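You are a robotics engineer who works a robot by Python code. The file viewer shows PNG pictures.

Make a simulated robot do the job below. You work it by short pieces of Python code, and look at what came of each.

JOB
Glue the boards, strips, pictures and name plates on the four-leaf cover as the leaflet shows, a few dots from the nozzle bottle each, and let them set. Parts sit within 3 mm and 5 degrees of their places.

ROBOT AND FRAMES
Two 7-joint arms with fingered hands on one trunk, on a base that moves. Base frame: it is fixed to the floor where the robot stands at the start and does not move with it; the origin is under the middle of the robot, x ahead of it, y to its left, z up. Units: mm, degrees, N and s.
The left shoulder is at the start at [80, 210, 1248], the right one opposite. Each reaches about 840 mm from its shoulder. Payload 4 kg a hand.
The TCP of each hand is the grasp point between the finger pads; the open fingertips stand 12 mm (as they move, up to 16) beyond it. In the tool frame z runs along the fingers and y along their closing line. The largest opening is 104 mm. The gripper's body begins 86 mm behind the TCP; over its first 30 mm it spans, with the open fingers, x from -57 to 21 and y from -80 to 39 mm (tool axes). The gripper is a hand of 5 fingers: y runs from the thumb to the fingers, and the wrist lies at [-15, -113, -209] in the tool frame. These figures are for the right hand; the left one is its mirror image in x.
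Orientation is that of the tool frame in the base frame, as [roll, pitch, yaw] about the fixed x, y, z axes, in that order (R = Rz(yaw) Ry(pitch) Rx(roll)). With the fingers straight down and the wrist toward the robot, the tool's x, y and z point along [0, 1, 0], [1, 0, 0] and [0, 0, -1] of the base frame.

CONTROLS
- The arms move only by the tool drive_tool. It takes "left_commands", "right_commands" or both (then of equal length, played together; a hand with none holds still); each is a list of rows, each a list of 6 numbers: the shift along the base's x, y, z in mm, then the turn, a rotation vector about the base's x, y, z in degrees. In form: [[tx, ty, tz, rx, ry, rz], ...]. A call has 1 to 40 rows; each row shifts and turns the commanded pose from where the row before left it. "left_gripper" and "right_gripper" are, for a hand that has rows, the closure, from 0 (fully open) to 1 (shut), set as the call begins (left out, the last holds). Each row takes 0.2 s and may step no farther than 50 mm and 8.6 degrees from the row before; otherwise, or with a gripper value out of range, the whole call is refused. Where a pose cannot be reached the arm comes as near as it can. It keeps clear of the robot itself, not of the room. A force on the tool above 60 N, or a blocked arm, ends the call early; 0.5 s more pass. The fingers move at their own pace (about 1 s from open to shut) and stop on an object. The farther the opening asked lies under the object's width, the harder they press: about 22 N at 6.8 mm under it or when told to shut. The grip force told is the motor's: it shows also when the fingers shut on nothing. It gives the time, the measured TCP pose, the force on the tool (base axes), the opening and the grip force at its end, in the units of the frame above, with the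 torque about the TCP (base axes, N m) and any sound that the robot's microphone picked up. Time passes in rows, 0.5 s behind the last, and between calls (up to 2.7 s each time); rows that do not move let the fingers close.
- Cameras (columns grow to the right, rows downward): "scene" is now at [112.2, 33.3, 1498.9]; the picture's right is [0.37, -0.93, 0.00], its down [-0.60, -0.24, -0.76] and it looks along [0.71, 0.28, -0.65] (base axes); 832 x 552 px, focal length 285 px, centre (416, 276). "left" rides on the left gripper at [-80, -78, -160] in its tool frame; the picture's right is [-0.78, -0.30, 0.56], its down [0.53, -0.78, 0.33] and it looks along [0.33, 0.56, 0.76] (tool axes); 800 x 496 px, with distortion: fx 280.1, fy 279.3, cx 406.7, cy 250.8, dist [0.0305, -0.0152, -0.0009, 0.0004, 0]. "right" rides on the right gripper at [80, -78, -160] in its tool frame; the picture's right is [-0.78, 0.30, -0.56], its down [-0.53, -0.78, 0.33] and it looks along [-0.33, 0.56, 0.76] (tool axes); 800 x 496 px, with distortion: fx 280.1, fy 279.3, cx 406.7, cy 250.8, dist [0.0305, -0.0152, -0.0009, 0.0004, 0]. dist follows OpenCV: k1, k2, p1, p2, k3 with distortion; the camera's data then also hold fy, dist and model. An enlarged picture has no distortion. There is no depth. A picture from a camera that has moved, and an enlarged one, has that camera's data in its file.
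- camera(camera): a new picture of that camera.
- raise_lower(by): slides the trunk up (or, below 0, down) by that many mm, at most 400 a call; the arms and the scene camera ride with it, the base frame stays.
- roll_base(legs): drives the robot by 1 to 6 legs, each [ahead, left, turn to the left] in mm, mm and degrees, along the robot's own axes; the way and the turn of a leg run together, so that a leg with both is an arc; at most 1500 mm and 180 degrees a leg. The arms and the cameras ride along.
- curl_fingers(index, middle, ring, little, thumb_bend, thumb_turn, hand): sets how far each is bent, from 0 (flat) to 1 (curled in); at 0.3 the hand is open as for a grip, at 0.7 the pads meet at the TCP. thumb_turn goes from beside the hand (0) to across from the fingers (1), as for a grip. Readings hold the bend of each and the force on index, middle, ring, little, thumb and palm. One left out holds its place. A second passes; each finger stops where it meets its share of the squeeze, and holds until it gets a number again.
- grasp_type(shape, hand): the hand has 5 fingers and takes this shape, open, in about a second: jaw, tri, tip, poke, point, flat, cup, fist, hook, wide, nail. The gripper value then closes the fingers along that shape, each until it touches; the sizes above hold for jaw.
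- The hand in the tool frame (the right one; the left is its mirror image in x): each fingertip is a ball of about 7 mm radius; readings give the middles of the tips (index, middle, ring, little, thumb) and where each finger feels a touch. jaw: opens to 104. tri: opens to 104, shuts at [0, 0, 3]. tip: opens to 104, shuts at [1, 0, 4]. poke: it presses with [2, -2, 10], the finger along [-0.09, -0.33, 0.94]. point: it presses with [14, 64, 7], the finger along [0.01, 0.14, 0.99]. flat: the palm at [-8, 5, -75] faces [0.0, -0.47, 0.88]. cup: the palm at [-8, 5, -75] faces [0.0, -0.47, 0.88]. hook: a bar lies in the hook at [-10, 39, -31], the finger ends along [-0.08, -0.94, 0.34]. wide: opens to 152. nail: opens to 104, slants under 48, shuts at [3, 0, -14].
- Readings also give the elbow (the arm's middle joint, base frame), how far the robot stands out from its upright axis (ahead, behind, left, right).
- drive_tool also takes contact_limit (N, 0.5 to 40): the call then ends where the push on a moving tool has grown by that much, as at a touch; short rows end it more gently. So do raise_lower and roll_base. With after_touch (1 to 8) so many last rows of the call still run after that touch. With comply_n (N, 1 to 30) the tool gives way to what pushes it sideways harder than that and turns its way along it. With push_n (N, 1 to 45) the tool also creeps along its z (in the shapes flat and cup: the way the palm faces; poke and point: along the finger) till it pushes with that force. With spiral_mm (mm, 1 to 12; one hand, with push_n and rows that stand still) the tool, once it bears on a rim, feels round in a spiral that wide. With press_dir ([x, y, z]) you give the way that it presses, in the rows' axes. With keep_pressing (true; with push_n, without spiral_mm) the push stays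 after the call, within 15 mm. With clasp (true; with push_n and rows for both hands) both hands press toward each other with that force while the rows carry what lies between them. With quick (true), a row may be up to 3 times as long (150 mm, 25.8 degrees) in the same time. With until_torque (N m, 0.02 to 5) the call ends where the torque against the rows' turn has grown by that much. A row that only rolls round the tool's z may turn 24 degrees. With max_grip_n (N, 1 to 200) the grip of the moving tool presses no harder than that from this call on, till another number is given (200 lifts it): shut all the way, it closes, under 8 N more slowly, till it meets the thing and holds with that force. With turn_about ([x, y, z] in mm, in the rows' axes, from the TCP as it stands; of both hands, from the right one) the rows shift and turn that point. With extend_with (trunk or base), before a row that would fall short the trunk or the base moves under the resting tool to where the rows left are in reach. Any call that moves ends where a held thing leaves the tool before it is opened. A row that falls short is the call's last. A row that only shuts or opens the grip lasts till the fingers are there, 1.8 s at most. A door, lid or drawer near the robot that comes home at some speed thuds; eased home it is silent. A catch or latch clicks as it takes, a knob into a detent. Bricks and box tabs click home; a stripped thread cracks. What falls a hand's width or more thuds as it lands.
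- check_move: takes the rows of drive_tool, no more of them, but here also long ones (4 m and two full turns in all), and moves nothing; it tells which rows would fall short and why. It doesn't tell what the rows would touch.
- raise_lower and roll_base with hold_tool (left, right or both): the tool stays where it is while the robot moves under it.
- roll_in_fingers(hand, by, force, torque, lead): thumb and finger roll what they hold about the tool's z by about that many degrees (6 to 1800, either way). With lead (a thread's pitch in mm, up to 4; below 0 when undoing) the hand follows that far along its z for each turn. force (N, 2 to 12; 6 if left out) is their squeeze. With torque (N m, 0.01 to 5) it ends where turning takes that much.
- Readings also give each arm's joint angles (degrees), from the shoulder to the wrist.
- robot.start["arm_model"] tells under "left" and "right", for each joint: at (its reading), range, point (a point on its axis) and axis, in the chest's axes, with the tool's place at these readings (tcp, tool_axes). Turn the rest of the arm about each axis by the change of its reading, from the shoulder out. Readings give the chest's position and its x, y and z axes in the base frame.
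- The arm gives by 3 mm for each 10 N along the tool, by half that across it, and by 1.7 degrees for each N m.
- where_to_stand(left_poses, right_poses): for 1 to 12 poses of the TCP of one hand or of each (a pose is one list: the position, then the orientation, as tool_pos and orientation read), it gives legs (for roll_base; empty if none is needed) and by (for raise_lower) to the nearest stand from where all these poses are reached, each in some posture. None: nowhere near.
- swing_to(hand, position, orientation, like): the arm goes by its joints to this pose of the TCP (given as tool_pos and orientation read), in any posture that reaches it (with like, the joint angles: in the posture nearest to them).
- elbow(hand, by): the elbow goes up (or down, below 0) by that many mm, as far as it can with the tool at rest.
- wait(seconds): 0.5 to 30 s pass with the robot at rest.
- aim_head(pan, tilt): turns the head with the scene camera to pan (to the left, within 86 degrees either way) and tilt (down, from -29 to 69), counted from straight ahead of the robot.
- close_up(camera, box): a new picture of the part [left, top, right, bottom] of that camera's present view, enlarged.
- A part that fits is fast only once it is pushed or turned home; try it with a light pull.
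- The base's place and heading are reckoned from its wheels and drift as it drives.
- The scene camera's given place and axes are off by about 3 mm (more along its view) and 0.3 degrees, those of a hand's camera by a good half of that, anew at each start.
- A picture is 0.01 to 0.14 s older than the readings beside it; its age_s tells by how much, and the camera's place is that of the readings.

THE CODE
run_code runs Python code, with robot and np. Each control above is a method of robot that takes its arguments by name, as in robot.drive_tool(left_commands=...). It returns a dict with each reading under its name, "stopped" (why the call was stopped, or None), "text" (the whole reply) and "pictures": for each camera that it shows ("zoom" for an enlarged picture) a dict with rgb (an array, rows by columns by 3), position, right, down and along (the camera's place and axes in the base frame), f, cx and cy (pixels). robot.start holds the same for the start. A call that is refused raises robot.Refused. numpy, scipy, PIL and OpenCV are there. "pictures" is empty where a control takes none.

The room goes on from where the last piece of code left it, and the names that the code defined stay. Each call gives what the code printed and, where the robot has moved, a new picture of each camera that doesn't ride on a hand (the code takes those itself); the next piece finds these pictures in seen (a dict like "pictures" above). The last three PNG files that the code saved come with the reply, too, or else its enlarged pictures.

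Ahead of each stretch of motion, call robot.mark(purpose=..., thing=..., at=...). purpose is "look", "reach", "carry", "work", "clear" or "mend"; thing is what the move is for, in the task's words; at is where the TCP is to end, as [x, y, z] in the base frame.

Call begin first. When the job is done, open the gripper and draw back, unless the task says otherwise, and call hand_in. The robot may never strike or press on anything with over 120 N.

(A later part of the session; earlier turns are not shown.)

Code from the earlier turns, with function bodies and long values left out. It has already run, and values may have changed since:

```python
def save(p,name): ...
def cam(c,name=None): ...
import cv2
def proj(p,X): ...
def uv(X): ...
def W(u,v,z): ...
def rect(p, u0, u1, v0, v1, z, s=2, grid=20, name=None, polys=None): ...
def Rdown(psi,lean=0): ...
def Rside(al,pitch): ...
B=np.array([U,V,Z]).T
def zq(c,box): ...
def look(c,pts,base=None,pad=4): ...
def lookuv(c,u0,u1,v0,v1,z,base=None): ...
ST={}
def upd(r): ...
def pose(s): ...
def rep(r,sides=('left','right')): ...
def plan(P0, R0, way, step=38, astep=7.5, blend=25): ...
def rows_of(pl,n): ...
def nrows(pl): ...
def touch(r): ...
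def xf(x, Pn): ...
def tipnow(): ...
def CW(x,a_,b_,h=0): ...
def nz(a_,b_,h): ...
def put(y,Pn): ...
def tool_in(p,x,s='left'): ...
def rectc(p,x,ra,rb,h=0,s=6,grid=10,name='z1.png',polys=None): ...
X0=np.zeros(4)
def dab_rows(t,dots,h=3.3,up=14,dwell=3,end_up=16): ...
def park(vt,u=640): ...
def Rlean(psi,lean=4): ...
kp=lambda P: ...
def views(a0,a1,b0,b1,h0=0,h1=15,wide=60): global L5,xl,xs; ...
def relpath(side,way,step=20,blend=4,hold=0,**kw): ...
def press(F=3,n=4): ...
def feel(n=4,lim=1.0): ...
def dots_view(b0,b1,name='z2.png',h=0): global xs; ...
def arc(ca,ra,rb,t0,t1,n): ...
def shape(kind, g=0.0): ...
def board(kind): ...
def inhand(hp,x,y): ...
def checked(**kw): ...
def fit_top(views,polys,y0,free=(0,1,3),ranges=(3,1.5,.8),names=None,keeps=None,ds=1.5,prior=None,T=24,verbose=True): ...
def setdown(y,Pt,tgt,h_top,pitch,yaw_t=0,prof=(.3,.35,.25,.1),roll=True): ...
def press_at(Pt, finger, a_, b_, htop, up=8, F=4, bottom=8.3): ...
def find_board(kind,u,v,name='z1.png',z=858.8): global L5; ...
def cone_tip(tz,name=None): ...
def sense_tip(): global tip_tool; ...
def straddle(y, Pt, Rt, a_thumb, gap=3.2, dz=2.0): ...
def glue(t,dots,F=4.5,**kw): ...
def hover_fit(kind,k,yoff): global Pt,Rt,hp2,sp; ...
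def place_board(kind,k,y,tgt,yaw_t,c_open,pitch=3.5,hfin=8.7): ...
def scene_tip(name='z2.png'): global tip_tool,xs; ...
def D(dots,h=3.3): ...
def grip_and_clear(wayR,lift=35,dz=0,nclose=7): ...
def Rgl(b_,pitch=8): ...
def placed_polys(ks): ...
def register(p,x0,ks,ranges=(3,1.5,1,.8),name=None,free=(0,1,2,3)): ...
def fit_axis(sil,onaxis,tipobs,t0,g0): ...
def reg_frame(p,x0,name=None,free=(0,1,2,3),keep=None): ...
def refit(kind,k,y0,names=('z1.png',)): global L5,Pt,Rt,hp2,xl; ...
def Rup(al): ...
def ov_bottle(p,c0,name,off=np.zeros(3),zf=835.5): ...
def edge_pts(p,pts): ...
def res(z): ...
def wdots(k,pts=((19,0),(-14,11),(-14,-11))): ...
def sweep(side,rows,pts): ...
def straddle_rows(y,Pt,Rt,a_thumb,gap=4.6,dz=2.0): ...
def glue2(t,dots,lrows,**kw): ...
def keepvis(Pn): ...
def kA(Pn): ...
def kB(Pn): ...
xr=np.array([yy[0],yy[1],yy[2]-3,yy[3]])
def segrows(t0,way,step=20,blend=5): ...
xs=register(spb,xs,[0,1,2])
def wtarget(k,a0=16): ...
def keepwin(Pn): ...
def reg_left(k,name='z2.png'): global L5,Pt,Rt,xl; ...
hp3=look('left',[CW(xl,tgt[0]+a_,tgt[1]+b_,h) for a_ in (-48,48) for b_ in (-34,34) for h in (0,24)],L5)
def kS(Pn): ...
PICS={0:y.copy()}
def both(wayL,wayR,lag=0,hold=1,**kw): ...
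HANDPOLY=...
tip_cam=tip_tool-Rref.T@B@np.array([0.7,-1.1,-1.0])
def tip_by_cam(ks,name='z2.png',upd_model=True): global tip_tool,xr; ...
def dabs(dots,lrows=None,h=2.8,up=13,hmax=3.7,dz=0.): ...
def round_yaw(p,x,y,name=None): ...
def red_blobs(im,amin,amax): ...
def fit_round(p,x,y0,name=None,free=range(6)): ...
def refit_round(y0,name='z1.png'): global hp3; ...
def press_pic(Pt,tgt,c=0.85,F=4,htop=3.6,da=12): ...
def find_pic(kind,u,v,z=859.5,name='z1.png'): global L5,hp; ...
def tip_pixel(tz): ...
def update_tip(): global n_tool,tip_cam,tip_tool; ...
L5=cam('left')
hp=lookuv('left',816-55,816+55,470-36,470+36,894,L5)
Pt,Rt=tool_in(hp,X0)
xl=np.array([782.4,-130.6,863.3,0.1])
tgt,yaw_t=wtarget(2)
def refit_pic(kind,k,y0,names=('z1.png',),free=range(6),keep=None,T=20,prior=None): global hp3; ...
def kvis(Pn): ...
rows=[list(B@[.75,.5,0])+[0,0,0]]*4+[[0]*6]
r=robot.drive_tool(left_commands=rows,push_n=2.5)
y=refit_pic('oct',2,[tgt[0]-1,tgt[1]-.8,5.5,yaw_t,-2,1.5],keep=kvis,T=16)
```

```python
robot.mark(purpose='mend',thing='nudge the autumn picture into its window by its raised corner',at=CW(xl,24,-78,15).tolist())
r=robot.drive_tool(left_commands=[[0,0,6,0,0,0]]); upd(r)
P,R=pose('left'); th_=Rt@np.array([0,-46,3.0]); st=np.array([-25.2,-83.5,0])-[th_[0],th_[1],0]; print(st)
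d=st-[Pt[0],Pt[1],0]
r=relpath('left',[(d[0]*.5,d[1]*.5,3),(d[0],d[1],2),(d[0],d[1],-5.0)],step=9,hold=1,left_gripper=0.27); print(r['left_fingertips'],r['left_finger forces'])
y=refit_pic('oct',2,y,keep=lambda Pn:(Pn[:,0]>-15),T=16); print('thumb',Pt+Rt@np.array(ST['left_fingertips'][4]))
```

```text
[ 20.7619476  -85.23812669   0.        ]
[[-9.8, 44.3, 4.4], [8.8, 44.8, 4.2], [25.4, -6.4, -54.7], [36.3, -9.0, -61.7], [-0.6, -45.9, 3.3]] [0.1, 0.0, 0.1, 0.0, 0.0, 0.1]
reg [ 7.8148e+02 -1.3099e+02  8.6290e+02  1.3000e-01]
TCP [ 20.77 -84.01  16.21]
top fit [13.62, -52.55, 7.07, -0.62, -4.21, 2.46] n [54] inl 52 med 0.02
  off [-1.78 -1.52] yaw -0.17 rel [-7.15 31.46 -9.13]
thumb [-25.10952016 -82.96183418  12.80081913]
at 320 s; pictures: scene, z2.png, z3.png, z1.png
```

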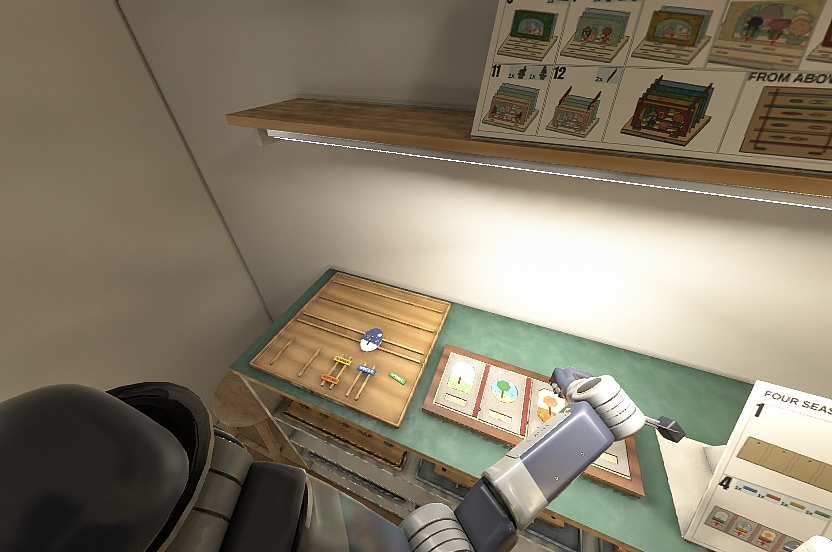

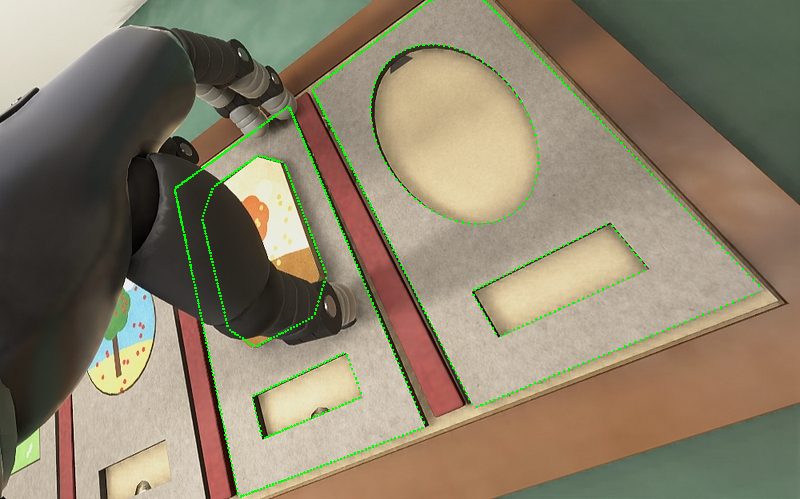

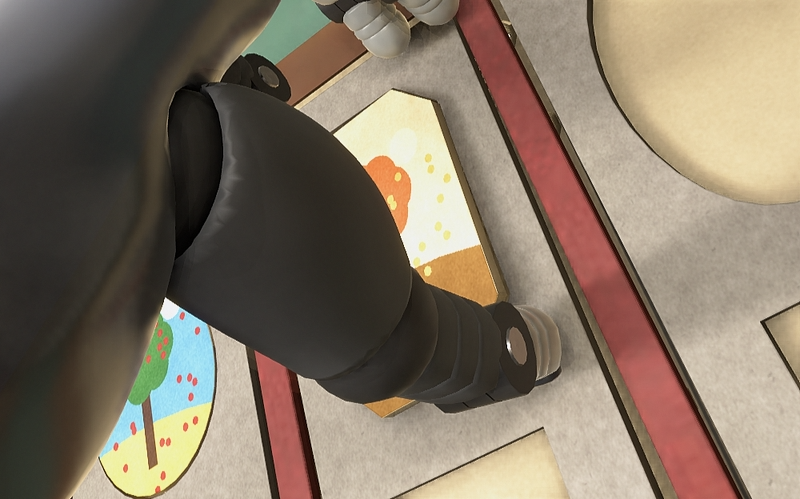

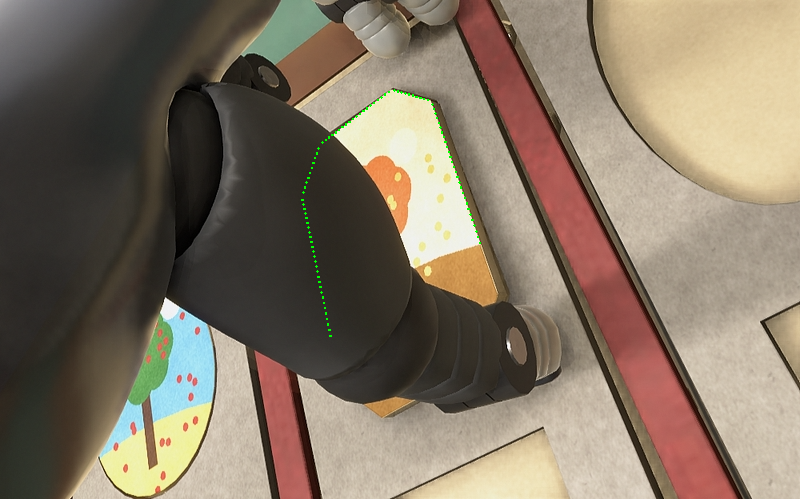

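```python
rows=[list(B@[1.1,.9,-.9])+[0,0,0]]+[list(B@[1.05,.85,0])+[0,0,0]]*4+[[0]*6]
r=robot.drive_tool(left_commands=rows,contact_limit=4); rep(r,[]); print(uv(pose('left')[0]),r['left_wrist_force'],r['left_finger forces']); touch(r)
y=refit_pic('oct',2,[tgt[0]-.6,tgt[1]-.5,4.5,yaw_t,-1,1],keep=lambda Pn:(Pn[:,0]>-15),T=16); print('thumb',Pt+Rt@np.array(ST['left_fingertips'][4]))
S1=cam('scene'); sp=look('scene',[CW(xs,tgt[0]+a_,tgt[1]+b_,h) for a_ in (-50,50) for b_ in (-40,40) for h in (0,10)],S1); save(sp,'z2.png')
```

```text
t 321.1 stopped: None 
[ 808.2 -210.3  880.8] [0.3, -0.7, -0.3] [0.0, 0.1, 0.1, 0.0, 0.0, 0.0]
['right_touch: [[8.2, 18.7, 3.0], [-8.0, 18.3, 3.1], -, -, [-0.2, -19.9, 1.6]]']
reg [ 7.8312e+02 -1.2921e+02  8.6261e+02  5.0000e-02]
TCP [ 26.71 -79.49  16.27]
top fit [11.86, -54.11, 10.17, -0.09, -0.73, 3.42] n [54] inl 54 med 0.02
  off [-3.54 -3.08] yaw 0.36 rel [-14.85  25.38  -6.11]
thumb [-19.17715625 -78.41755555  12.83066923]
at 321 s; pictures: scene, z3.png, z1.png, z2.png
```

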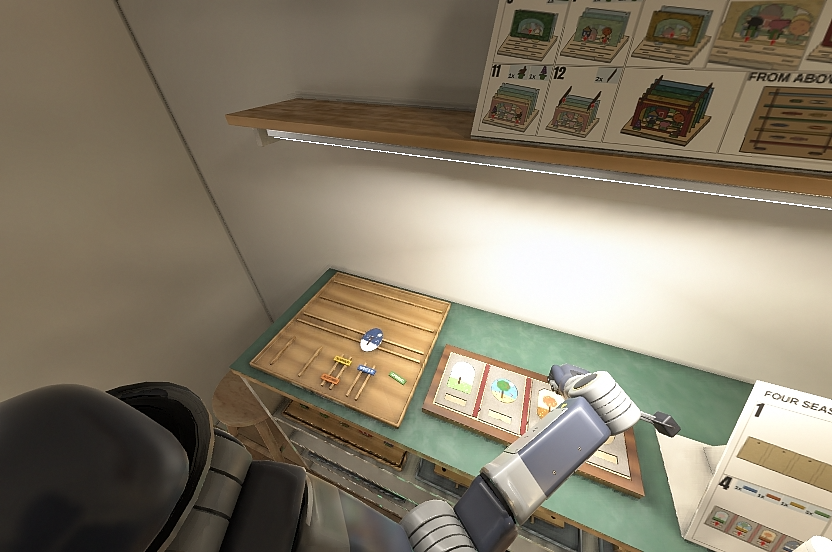

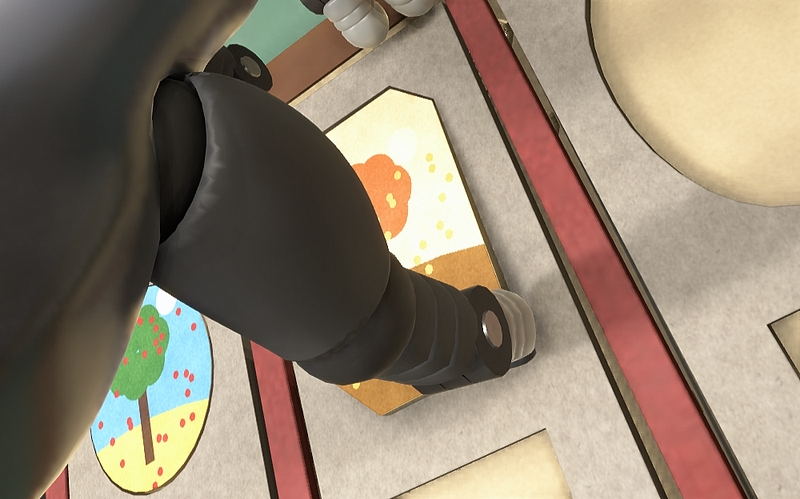

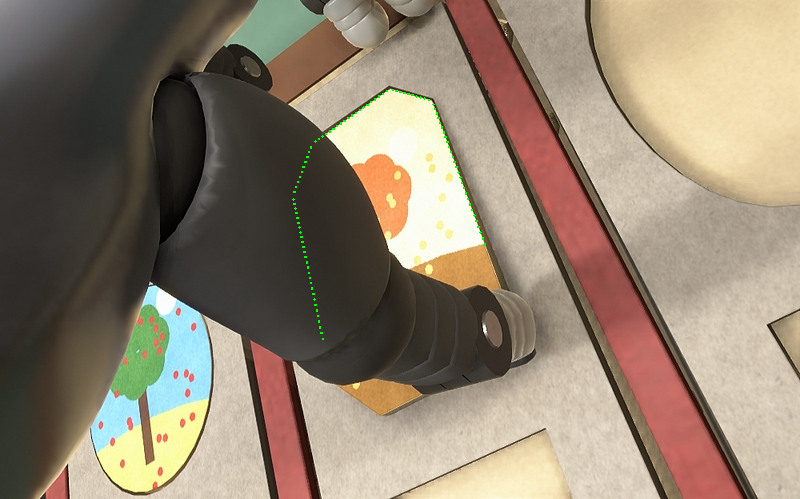

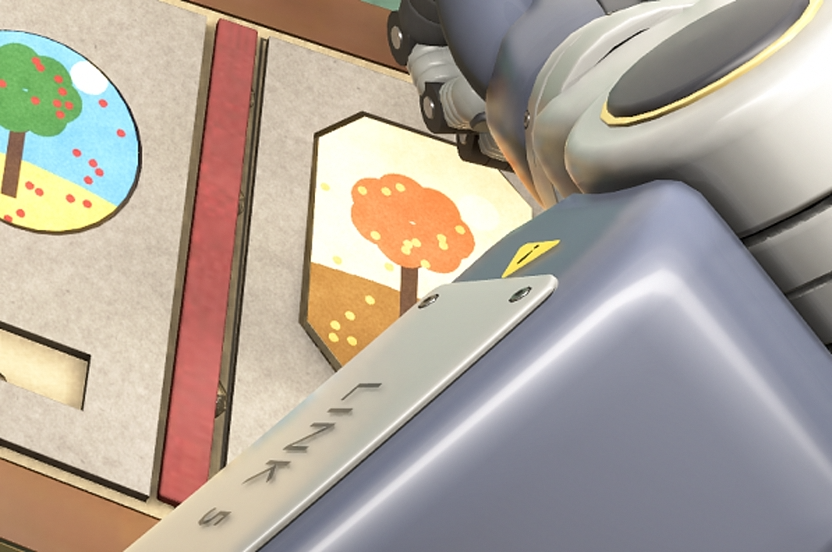

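```python
spb=look('scene',[CW(xs,a_,b_,0) for a_ in (-85,85) for b_ in (-60,200)],S1); xs=register(spb,xs,[0,1])
kL=lambda Pn:((Pn[:,0]>-12)&(Pn[:,1]<5))|((Pn[:,0]<-31)&(Pn[:,1]>8))
kSc=lambda Pn:((Pn[:,1]>20)&(Pn[:,0]>-33))|((Pn[:,0]>30)&(Pn[:,1]>0))
y=fit_top([(hp3,xl),(sp,xs)],[shape('oct')],[tgt[0]-1.2,tgt[1]-.7,5.2,yaw_t,0,3],free=range(6),ranges=(1.5,1,.8),keeps=[kL,kSc],T=16,names=['z1.png','z2.png']); print((y[:2]-tgt).round(2))
zz=look('left',[CW(xl,tgt[0]+a_,tgt[1]+b_,h) for a_ in (-45,-10) for b_ in (-32,32) for h in (0,8)],L5); save(zz,'z3.png')
```

```text
reg [ 7.7985e+02 -1.2731e+02  8.6241e+02  3.0000e-02]
top fit [15.19, -51.36, 4.09, -0.16, -0.75, 2.48] n [61, 61] inl 109 med 0.04
[-0.21 -0.34]
at 321 s; pictures: z1.png, z2.png, z3.png
```

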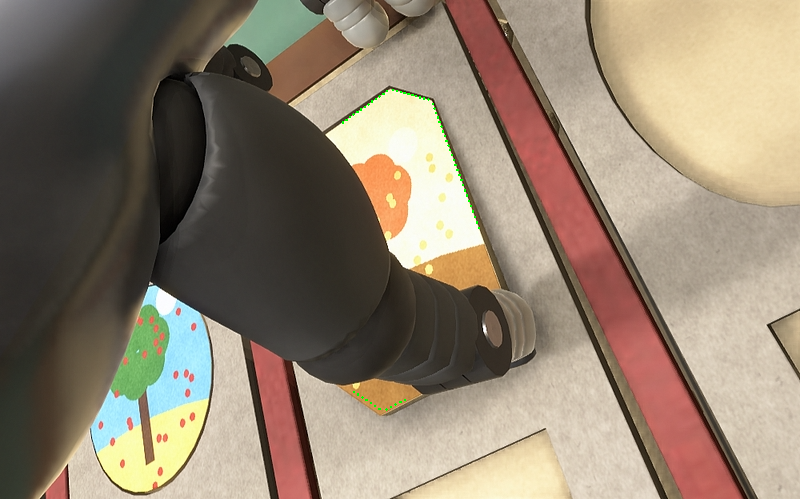

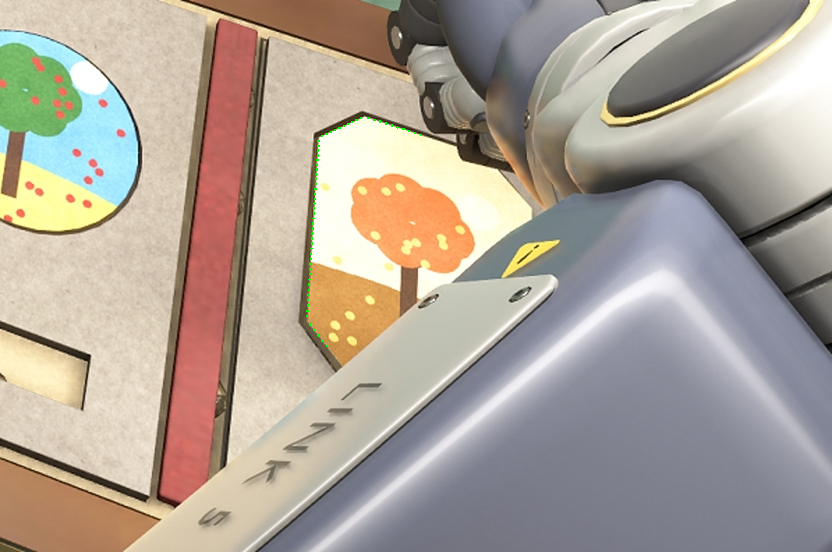

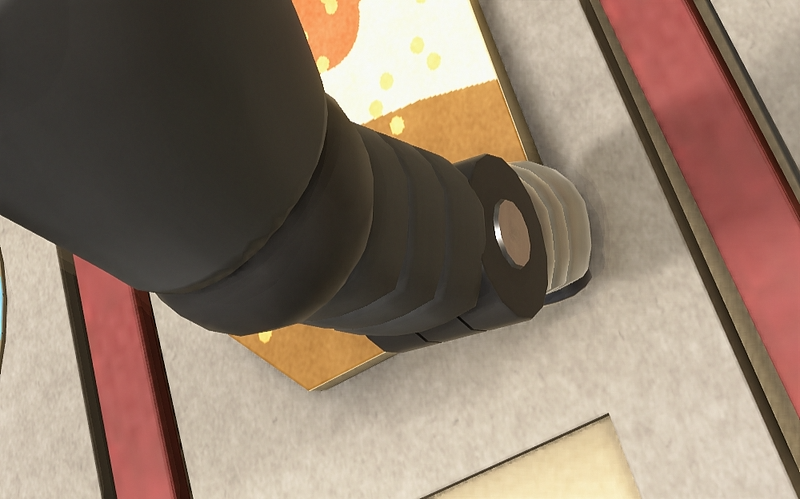

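```python
th0=Pt+Rt@np.array(ST['left_fingertips'][4])
way=[np.array(w)-th0 for w in ((-28,-80,13),(-35,-69,13),(-35,-53,12.4),(-33,-51.5,12.1))]
robot.mark(purpose='mend',thing='push the near edge of the autumn picture into its window',at=CW(xl,18,-52,15.5).tolist())
pl=plan(np.zeros(3),np.eye(3),[(w,np.eye(3)) for w in way],step=10,blend=4); rr=rows_of(pl,nrows(pl)); rr[:,:3]=rr[:,:3]@B.T
r=robot.drive_tool(left_commands=rr.tolist()); upd(r)
r=robot.drive_tool(left_commands=[list(B@[1.25,0,0])+[0,0,0]]*4+[[0]*6],contact_limit=4); rep(r,[]); print(uv(pose('left')[0]),r['left_wrist_force'],r['left_finger forces']); touch(r)
y=refit_pic('oct',2,[tgt[0]-.3,tgt[1]-.3,4.,yaw_t,0,0.5],keep=lambda Pn:(Pn[:,1]<-8)|(Pn[:,0]>10),T=16); print('thumb',Pt+Rt@np.array(ST['left_fingertips'][4]))
```

```text
t 323.8 stopped: None 
[ 799.  -184.   879.2] [0.0, 0.2, -0.2] [0.0, 0.0, 0.0, 0.0, 0.1, 0.0]
['right_touch: [[8.4, 17.9, 2.4], [-9.1, 19.0, 2.4], -, -, [0.5, -20.4, 2.2]]']
reg [ 7.8165e+02 -1.2954e+02  8.6365e+02  9.0000e-02]
TCP [ 17.63 -52.49  15.23]
top fit [13.94, -52.19, 6.34, -0.03, -0.66, 3.18] n [102] inl 99 med 0.01
  off [-1.46 -1.17] yaw 0.42 rel [-3.68  0.3  -8.88]
thumb [-28.25813262 -51.39837191  11.81376543]
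at 324 s; pictures: scene, z2.png, z3.png, z1.png
```

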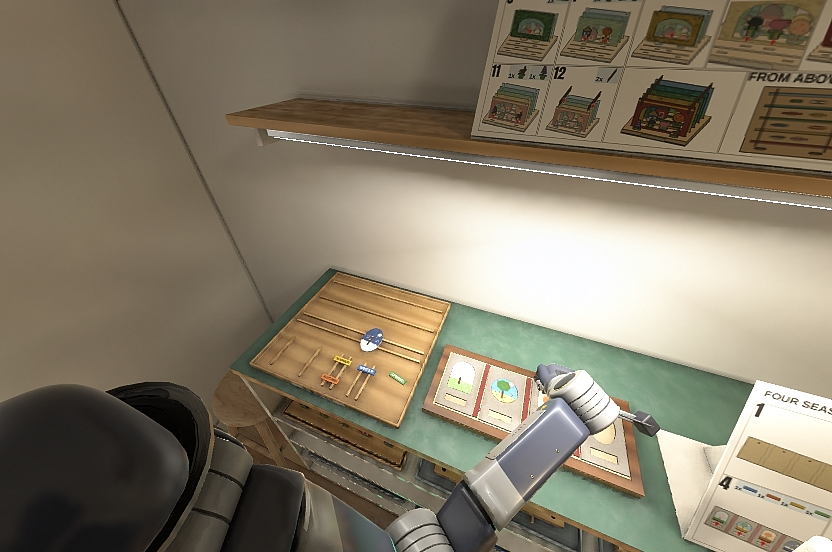

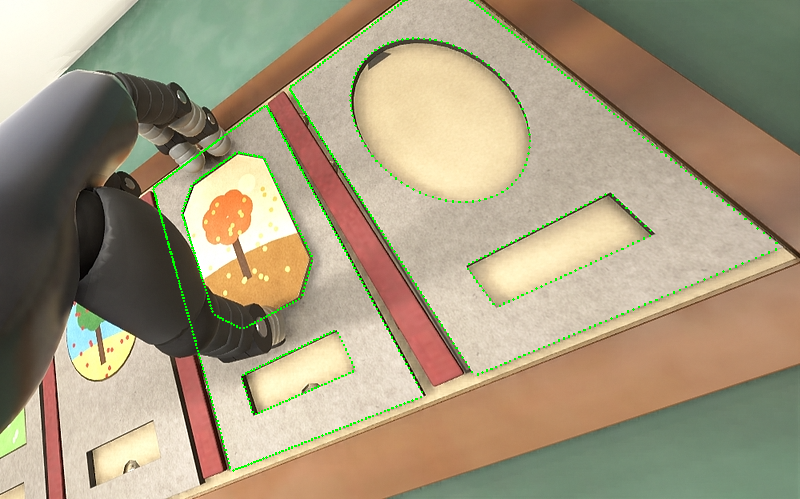

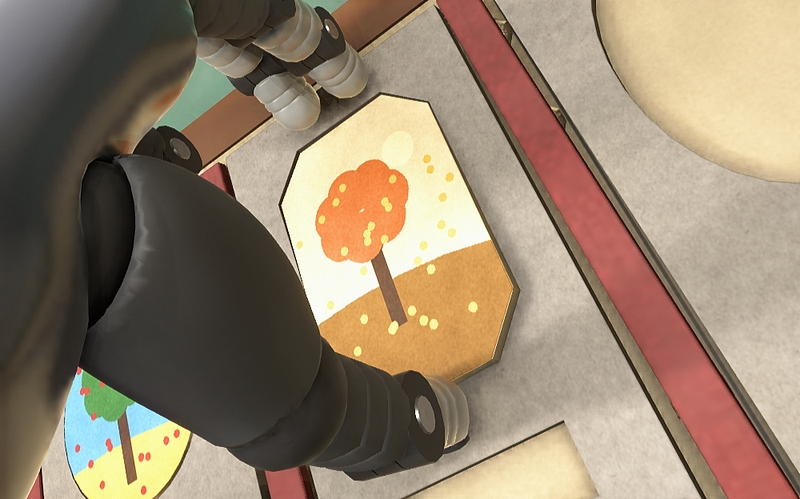

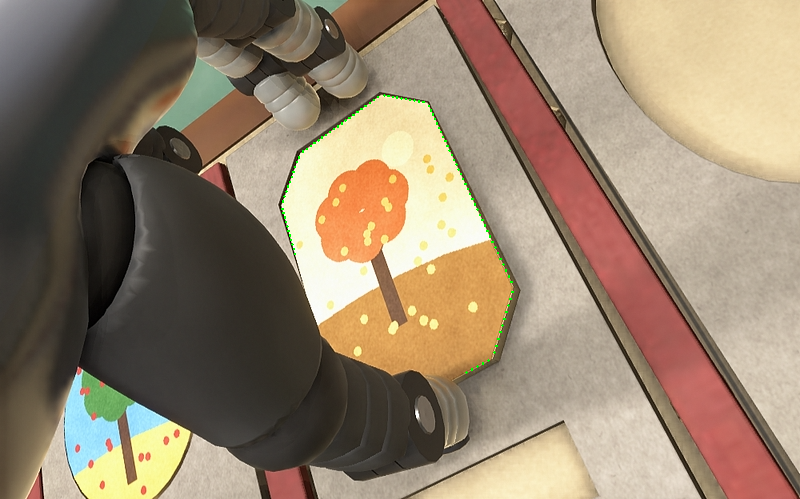

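```python
r=robot.drive_tool(left_commands=[list(B@[1.0,0.1,0])+[0,0,0]]*3+[[0]*6],contact_limit=4); rep(r,[]); print(uv(pose('left')[0]),r['left_wrist_force'],r['left_finger forces']); touch(r)
y=refit_pic('oct',2,[tgt[0]-.3,tgt[1]-.3,4.,yaw_t,0,0.5],keep=lambda Pn:(Pn[:,1]<-8)|(Pn[:,0]>10),T=16); print('thumb',Pt+Rt@np.array(ST['left_fingertips'][4]))
```

```text
t 324.8 stopped: None 
[ 801.4 -182.8  878.6] [0.3, 0.3, 0.8] [0.1, 0.1, 0.1, 0.0, 0.0, 0.1]
['right_touch: [[8.6, 18.3, 2.6], [-9.2, 18.5, 3.3], -, -, [-0.4, -19.8, 2.1]]']
reg [ 7.8112e+02 -1.3084e+02  8.6293e+02  2.1000e-01]
TCP [ 20.2  -52.04  15.74]
top fit [14.07, -52.11, 6.21, -0.21, -1.87, 2.17] n [102] inl 99 med 0.02
  off [-1.33 -1.08] yaw 0.24 rel [-6.13 -0.07 -9.53]
thumb [-25.67655281 -50.91650449  12.25402443]
at 325 s; pictures: scene, z2.png, z3.png, z1.png
```

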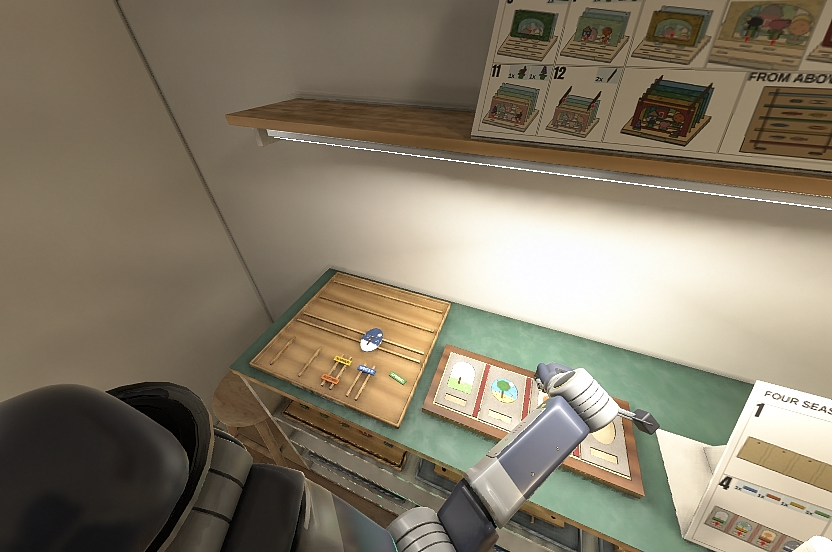

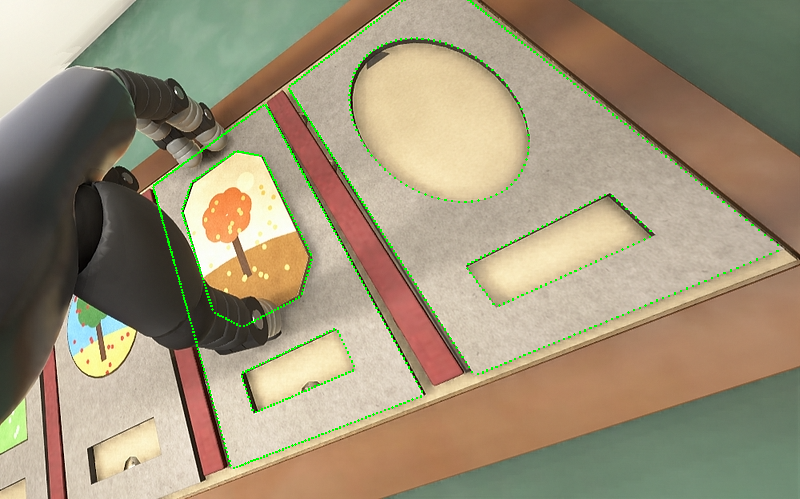

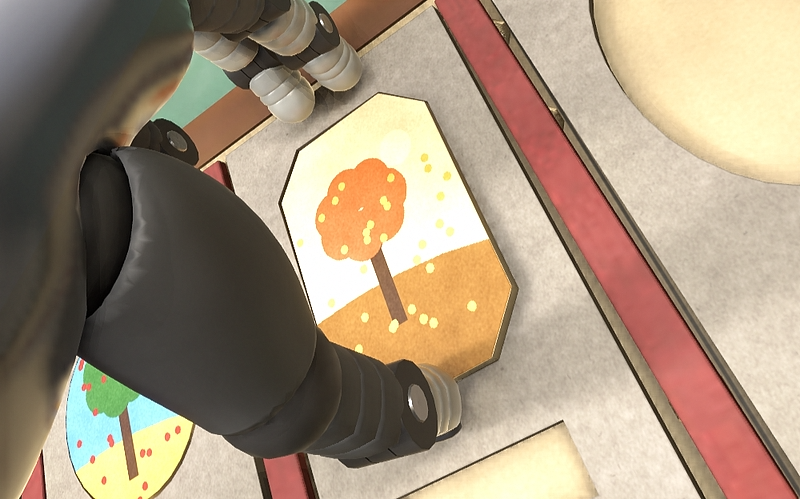

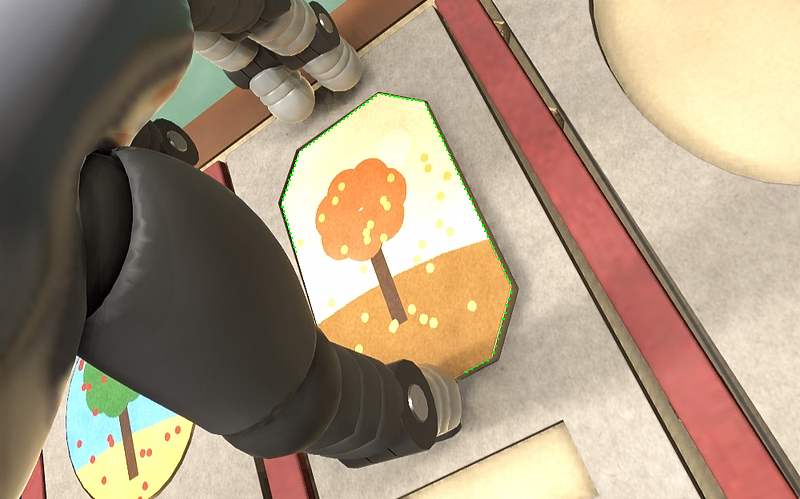

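```python
r=robot.drive_tool(left_commands=[list(B@[1.0,0.35,-.15])+[0,0,0]]*4+[[0]*6],contact_limit=4); rep(r,[]); print(uv(pose('left')[0]),r['left_wrist_force'],r['left_finger forces']); touch(r)
y=refit_pic('oct',2,[tgt[0]-.3,tgt[1]-.3,4.,yaw_t,0,0.5],keep=lambda Pn:(Pn[:,1]<-12)|(Pn[:,0]>10),T=16); print('thumb',Pt+Rt@np.array(ST['left_fingertips'][4]))
```

```text
t 326.0 stopped: None 
[ 807.2 -181.9  879.3] [0.1, 0.1, -0.9] [0.1, 0.1, 0.0, 0.0, 0.0, 0.0]
['right_touch: [[8.5, 17.7, 2.9], [-8.2, 17.8, 2.9], -, -, [-0.2, -19.8, 2.3]]']
reg [ 7.8164e+02 -1.2946e+02  8.6375e+02  2.5000e-01]
TCP [ 24.6  -50.43  14.53]
top fit [14.68, -51.96, 4.14, 0.14, -0.08, 0.52] n [99] inl 91 med 0.05
  off [-0.72 -0.93] yaw 0.59 rel [ -9.92  -1.53 -10.39]
thumb [-21.27721532 -49.32696505  11.06795397]
at 326 s; pictures: scene, z2.png, z3.png, z1.png
```

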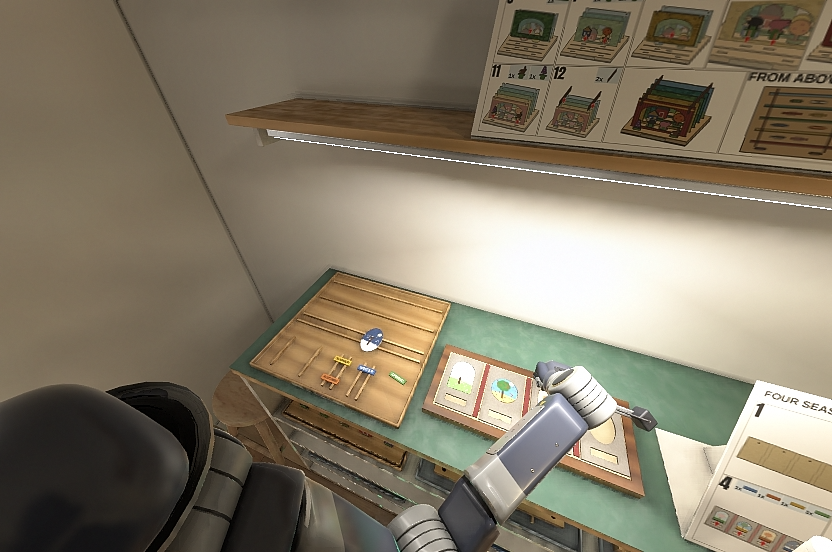

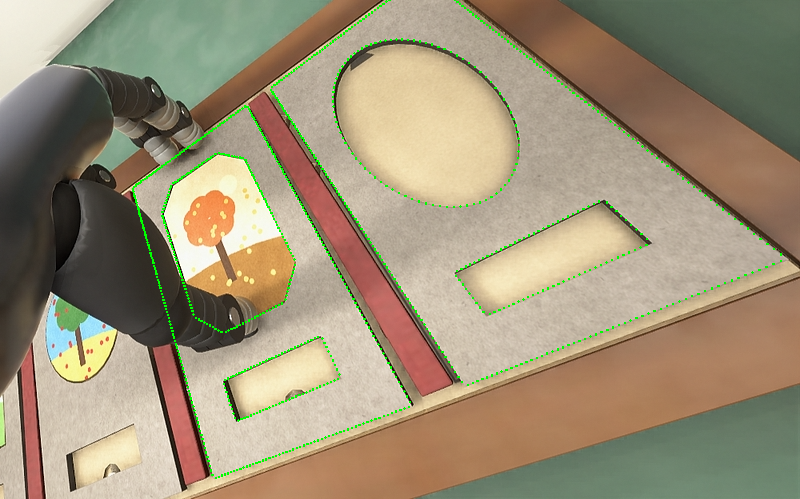

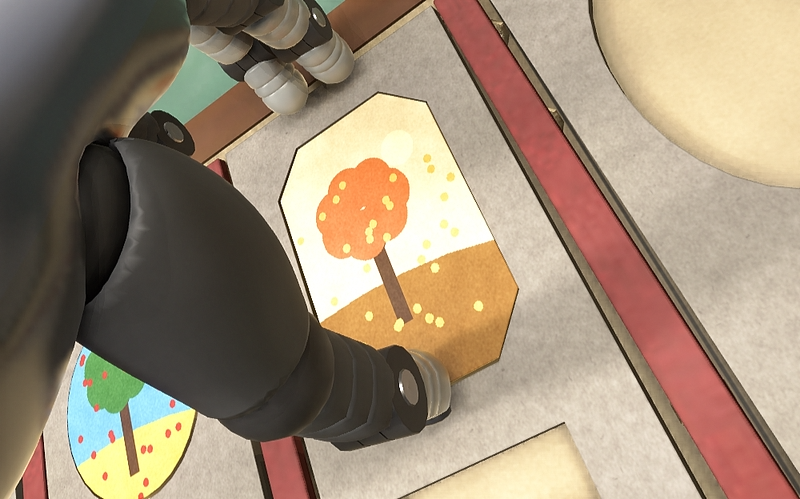

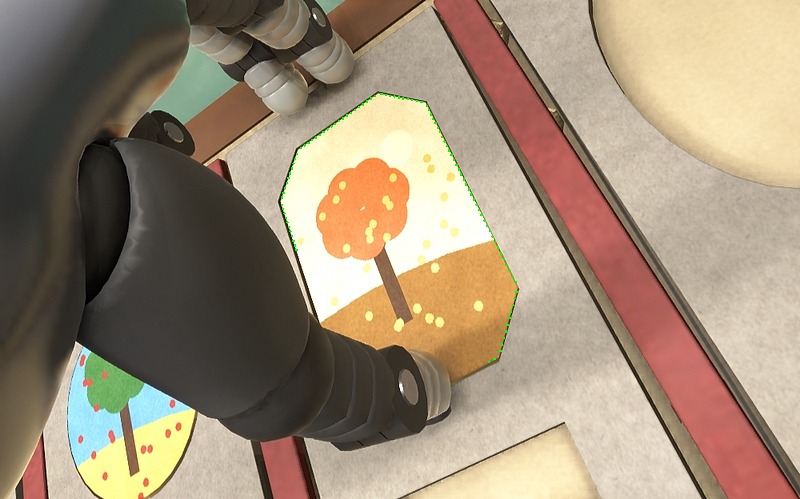

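```python
robot.mark(purpose='work',thing='press the autumn picture onto its glue',at=(pose('left')[0]+B@[3,0,0]).tolist())
r=press_pic(Pt,tgt,da=12); print(r['left_fingertips'])
y=refit_pic('oct',2,[*y[:2],3.8,y[3],0,0],keep=lambda Pn:(Pn[:,1]<-12)|(Pn[:,0]<-25),T=16); PICS[2]=y.copy()
```

```text
press [ 809.2 -182.   877.6] [-0.2, 1.1, 4.0] [1.0, 0.0, 0.0, 0.0, 3.1, 0.0] None t 329.3
[[-7.4, 15.4, 4.2], [8.7, 14.7, 4.0], [25.2, -7.0, -55.6], [36.6, -8.2, -62.3], [0.4, -14.5, 3.0]]
reg [ 7.8208e+02 -1.3022e+02  8.6325e+02  1.9000e-01]
TCP [ 27.94 -51.84  13.78]
top fit [14.74, -51.99, 4.07, 0.07, -0.24, 0.51] n [89] inl 83 med 0.04
  off [-0.66 -0.96] yaw 0.52 rel [-13.2   -0.15  -9.71]
at 329 s; pictures: scene, z2.png, z3.png, z1.png
```

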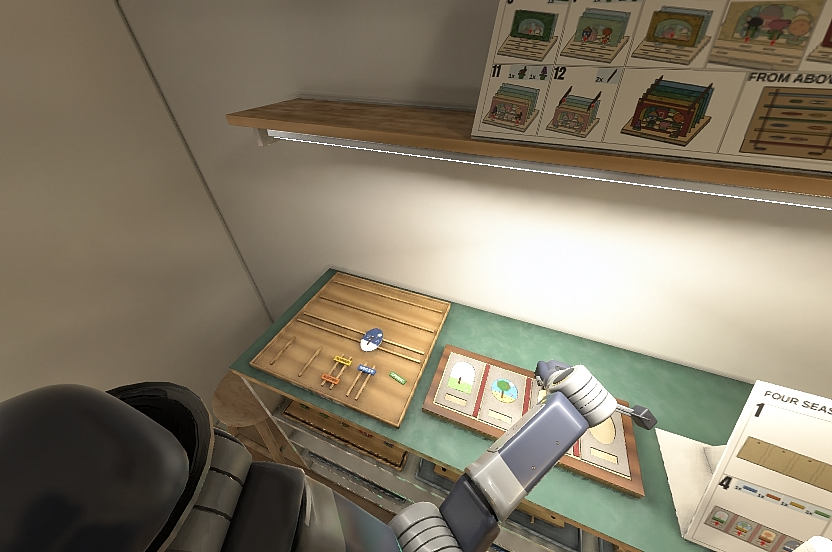

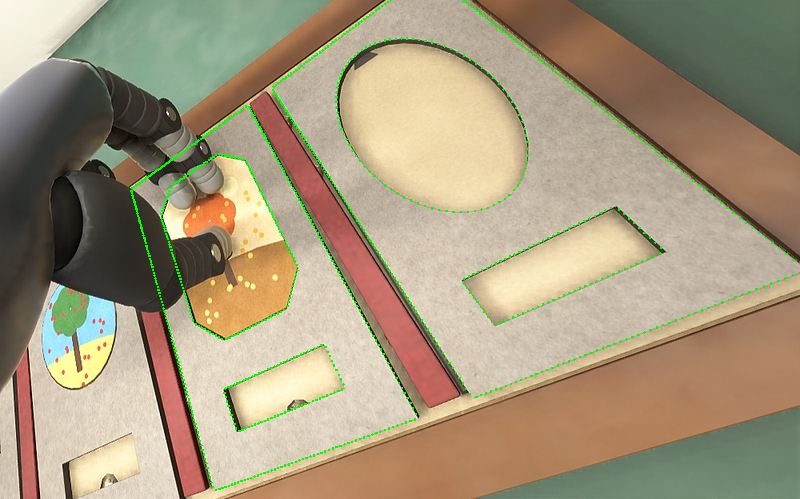

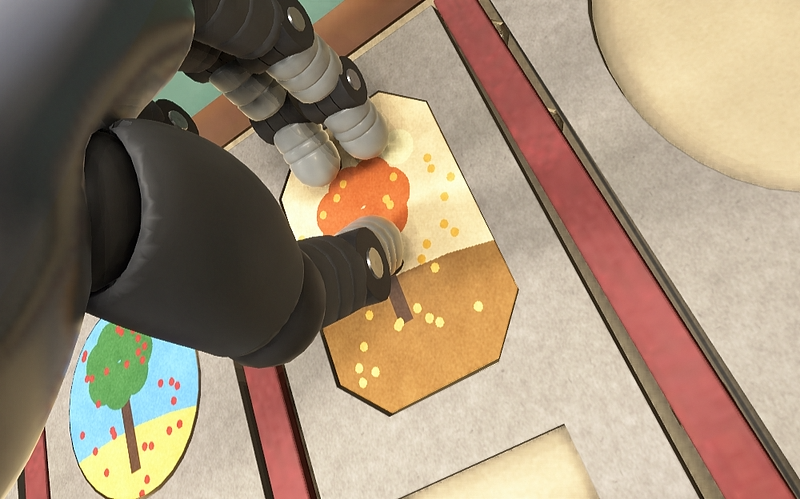

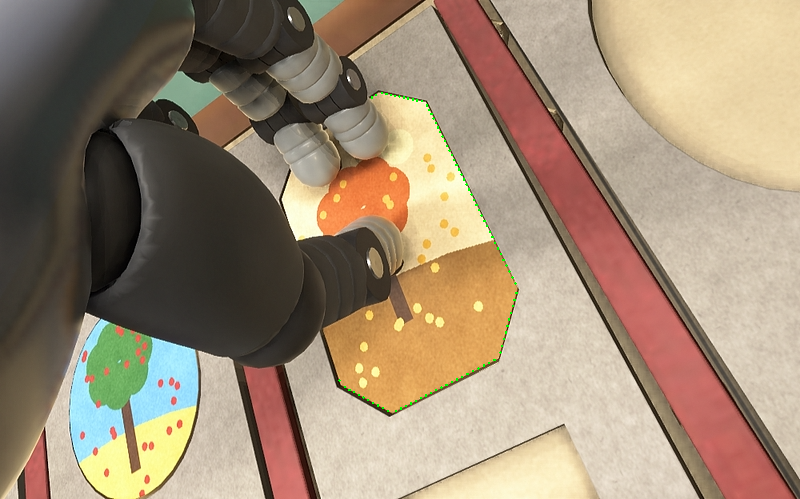

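```python
robot.mark(purpose='reach',thing='winter picture; nozzle to the oval window',at=W(816.5,280.5,882).tolist())
r=robot.drive_tool(left_commands=[[0,0,6,0,0,0]]); upd(r); P,R=pose('left')
d3=wdots(3,((-13,-11),(-13,11),(20,0))); Pg,Rg=nz(*d3[0],16)
wayL=[(P+[0,0,18],R),(W(815,-40,910),Rdown(0)),(W(816.5,210,908),Rdown(0)),(W(816.5,280.5,893),Rdown(0)),(W(816.5,280.5,882),Rdown(0))]
wayR=[(W(720,-350,997),Rside(34,10)),(Pg+[0,0,14],Rg),(Pg,Rg)]
r=both(wayL,wayR,lag=3,left_gripper=0.155)
y,Pt,Rt=find_pic('oval',816.5,280.5)
rect(hp,y[0]-45,y[0]+45,y[1]-35,y[1]+35,y[2],s=7,grid=10,name='z3.png')
update_tip()
def tip_by_cam(ks,name='z2.png'):
    global xr
    R5=cam('right'); x0=np.array([783.0,-129.6,865.4,0.1])
    def kv(Pn):
        q=proj(R5,xf(x0,np.c_[Pn[:,:2],np.full(len(Pn),3.)])); return np.array([cv2.pointPolygonTest(HANDPOLY,(float(a_),float(b_)),True)<-3 and 330<a_<798 and 100<b_<494 for a_,b_ in q])
    vs=[zq('right',[360,320,620,496]),zq('right',[540,130,800,340])]
    yy=fit_top([(v_,X0) for v_ in vs],placed_polys(ks),[*x0[:2],x0[2]+3,0,0,0],free=(0,1,2,3),ranges=(3,2,1.5,1,.8),keeps=[kv,kv],names=[name])
    xr=np.array([yy[0],yy[1],yy[2]-3,yy[3]]); Pc,Rc=tool_in(vs[0],xr,'right'); t=Pc+Rc@tip_cam; t2=tipnow(); print('tip cam',t.round(1),'reading',t2); return t,t2
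try: t,t2=tip_by_cam([0,1,2,3])
except Exception as e: print(e)
```

```text
t 333.7 stopped: None 
  left uvz [817.5 281.4 883.6] ori [179.9, 0.0, 99.3] F [-0.2, -0.7, 0.5] w 89.9 gf 0.0 ff [0.1, 0.0, 0.0, 0.1, 0.0, 0.0]
     tips [[-8.5, 51.8, 4.4], [9.3, 51.5, 3.6], [25.2, -7.0, -55.6], [36.6, -8.2, -62.3], [0.4, -51.8, 2.5]] q [-20, 28, 56, 94, -1, -80, -39]
  right uvz [ 797.5 -283.7  961. ] ori [-179.6, -81.9, 47.8] F [0.5, -0.3, -0.4] w 33.4 gf 5.3 ff [2.2, 2.3, 0.0, 0.0, 4.4, 0.1]
     tips [[7.3, 21.1, 3.3], [-8.6, 21.2, 4.4], [-24.4, -5.6, -63.8], [-36.5, -5.8, -69.2], [0.3, -25.3, 2.6]] q [-43, -27, 43, 105, 3, -1, 100]
top fit [815.42, 279.33, 858.22, -0.06, 0.0, 0.0] n [86] inl 84 med 0.08
TCP [818.45 281.4  881.68] [ 3.03  2.07 23.46]
tip px [410. 204.] shift [-0.1 -0.8  2.5] now [   4.4 -160.3   13.1]
top fit [782.15, -130.86, 870.15, 0.16, 0.0, 0.0] n [399, 0] inl 368 med 0.08
tip cam [   3.4 -159.3   12.8] reading [   4.4 -160.3   13.1]
at 334 s; pictures: scene, z1.png, z3.png, z2.png
```

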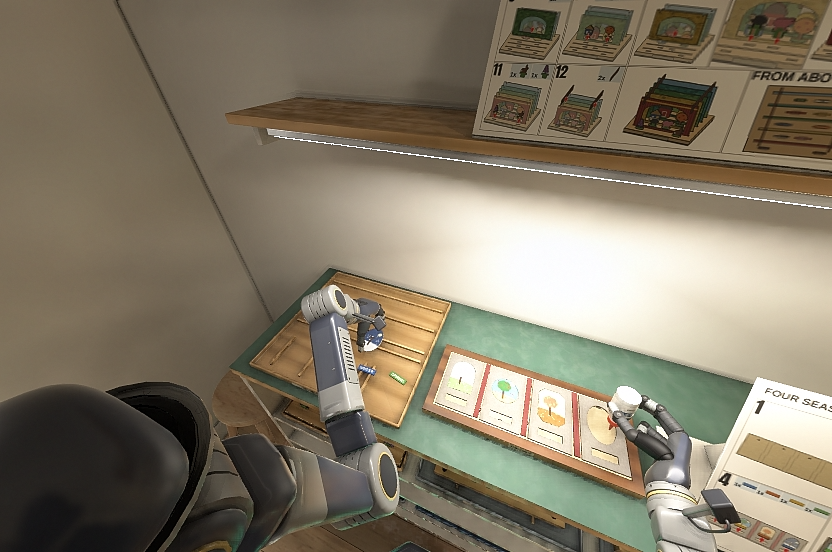

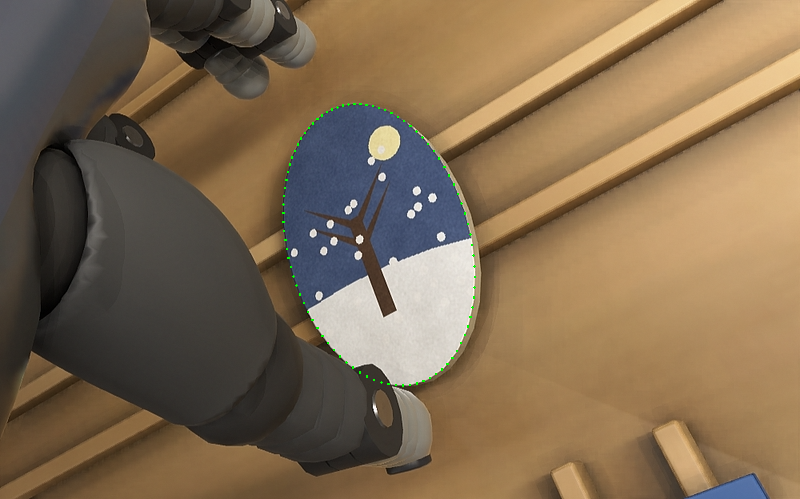

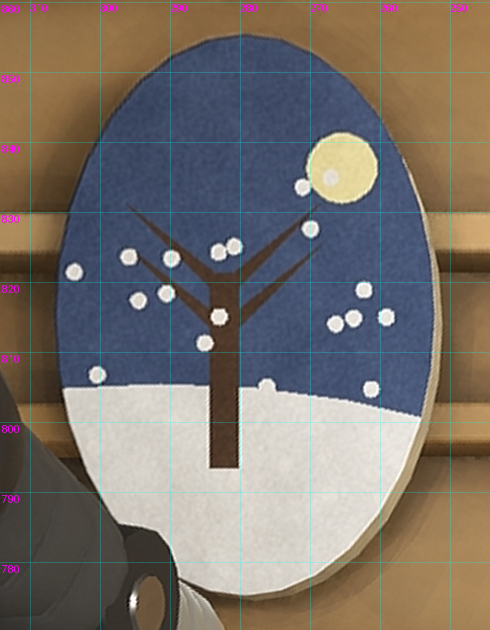

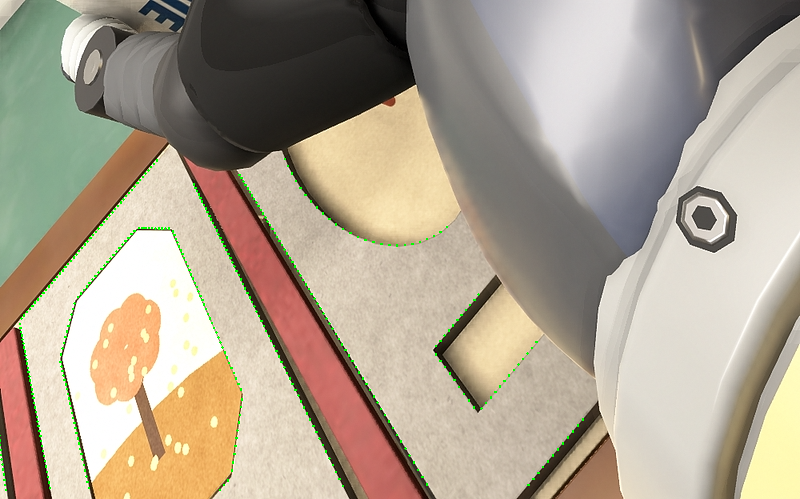

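```python
TOVAL=rect(hp,y[0]-41,y[0]+41,y[1]-28,y[1]+28,y[2],s=6)
lr,tg=straddle_rows(y,Pt,Rt,-40,gap=3.9,dz=1.3); print(tg)
dd=D(d3,3)
robot.mark(purpose='work',thing='three glue dots in the oval window; left fingers astride the winter picture',at=nz(*dd[-1],3)[0].tolist())
r=dabs(dd,lr,dz=0.3); print(r['left_wrist_force'],r['left_finger forces'])
L5=cam('left'); hp=lookuv('left',816-55,816+55,280-36,280+36,860,L5)
y=fit_top([(hp,X0)],[shape('oval')],y,free=(0,1,2,3),ranges=(3,2,1.2,.8),names=['z1.png']); Pt,Rt=tool_in(hp,X0); print(Pt,Pt-y[:3])
S1=cam('scene'); sp=look('scene',[CW(xs,a_,b_,hh) for a_ in (-85,85) for b_ in (-200,-100) for hh in (0,10)],S1); rectc(sp,xs,(-80,80),(-200,-100),0,5,10,'z2.png')
tz2=zq('right',[455,335,535,425]); save(tz2,'z3.png')
```

```text
[815.00209103 279.5288824  859.51877977]
dab [   2.6 -164.4    4.7]  335.5
   -> [   3.4 -163.     2.5]
dab [   1.  -139.     2.8]  337.6
dab [  36.1 -151.5    3.1]  339.1
[2.2, 2.3, 0.1, 0.0, 4.4, 0.0]
[0.7, 0.4, 0.5] [0.1, 0.0, 0.1, 0.0, 0.1, 0.1]
top fit [816.86, 280.25, 859.1, -0.04, 0.0, 0.0] n [69] inl 64 med 0.06
[816.25759588 280.74236887 861.34680004] [-0.59955053  0.49227027  2.24816756]
at 339 s; pictures: scene, z1.png, z2.png, z3.png
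```

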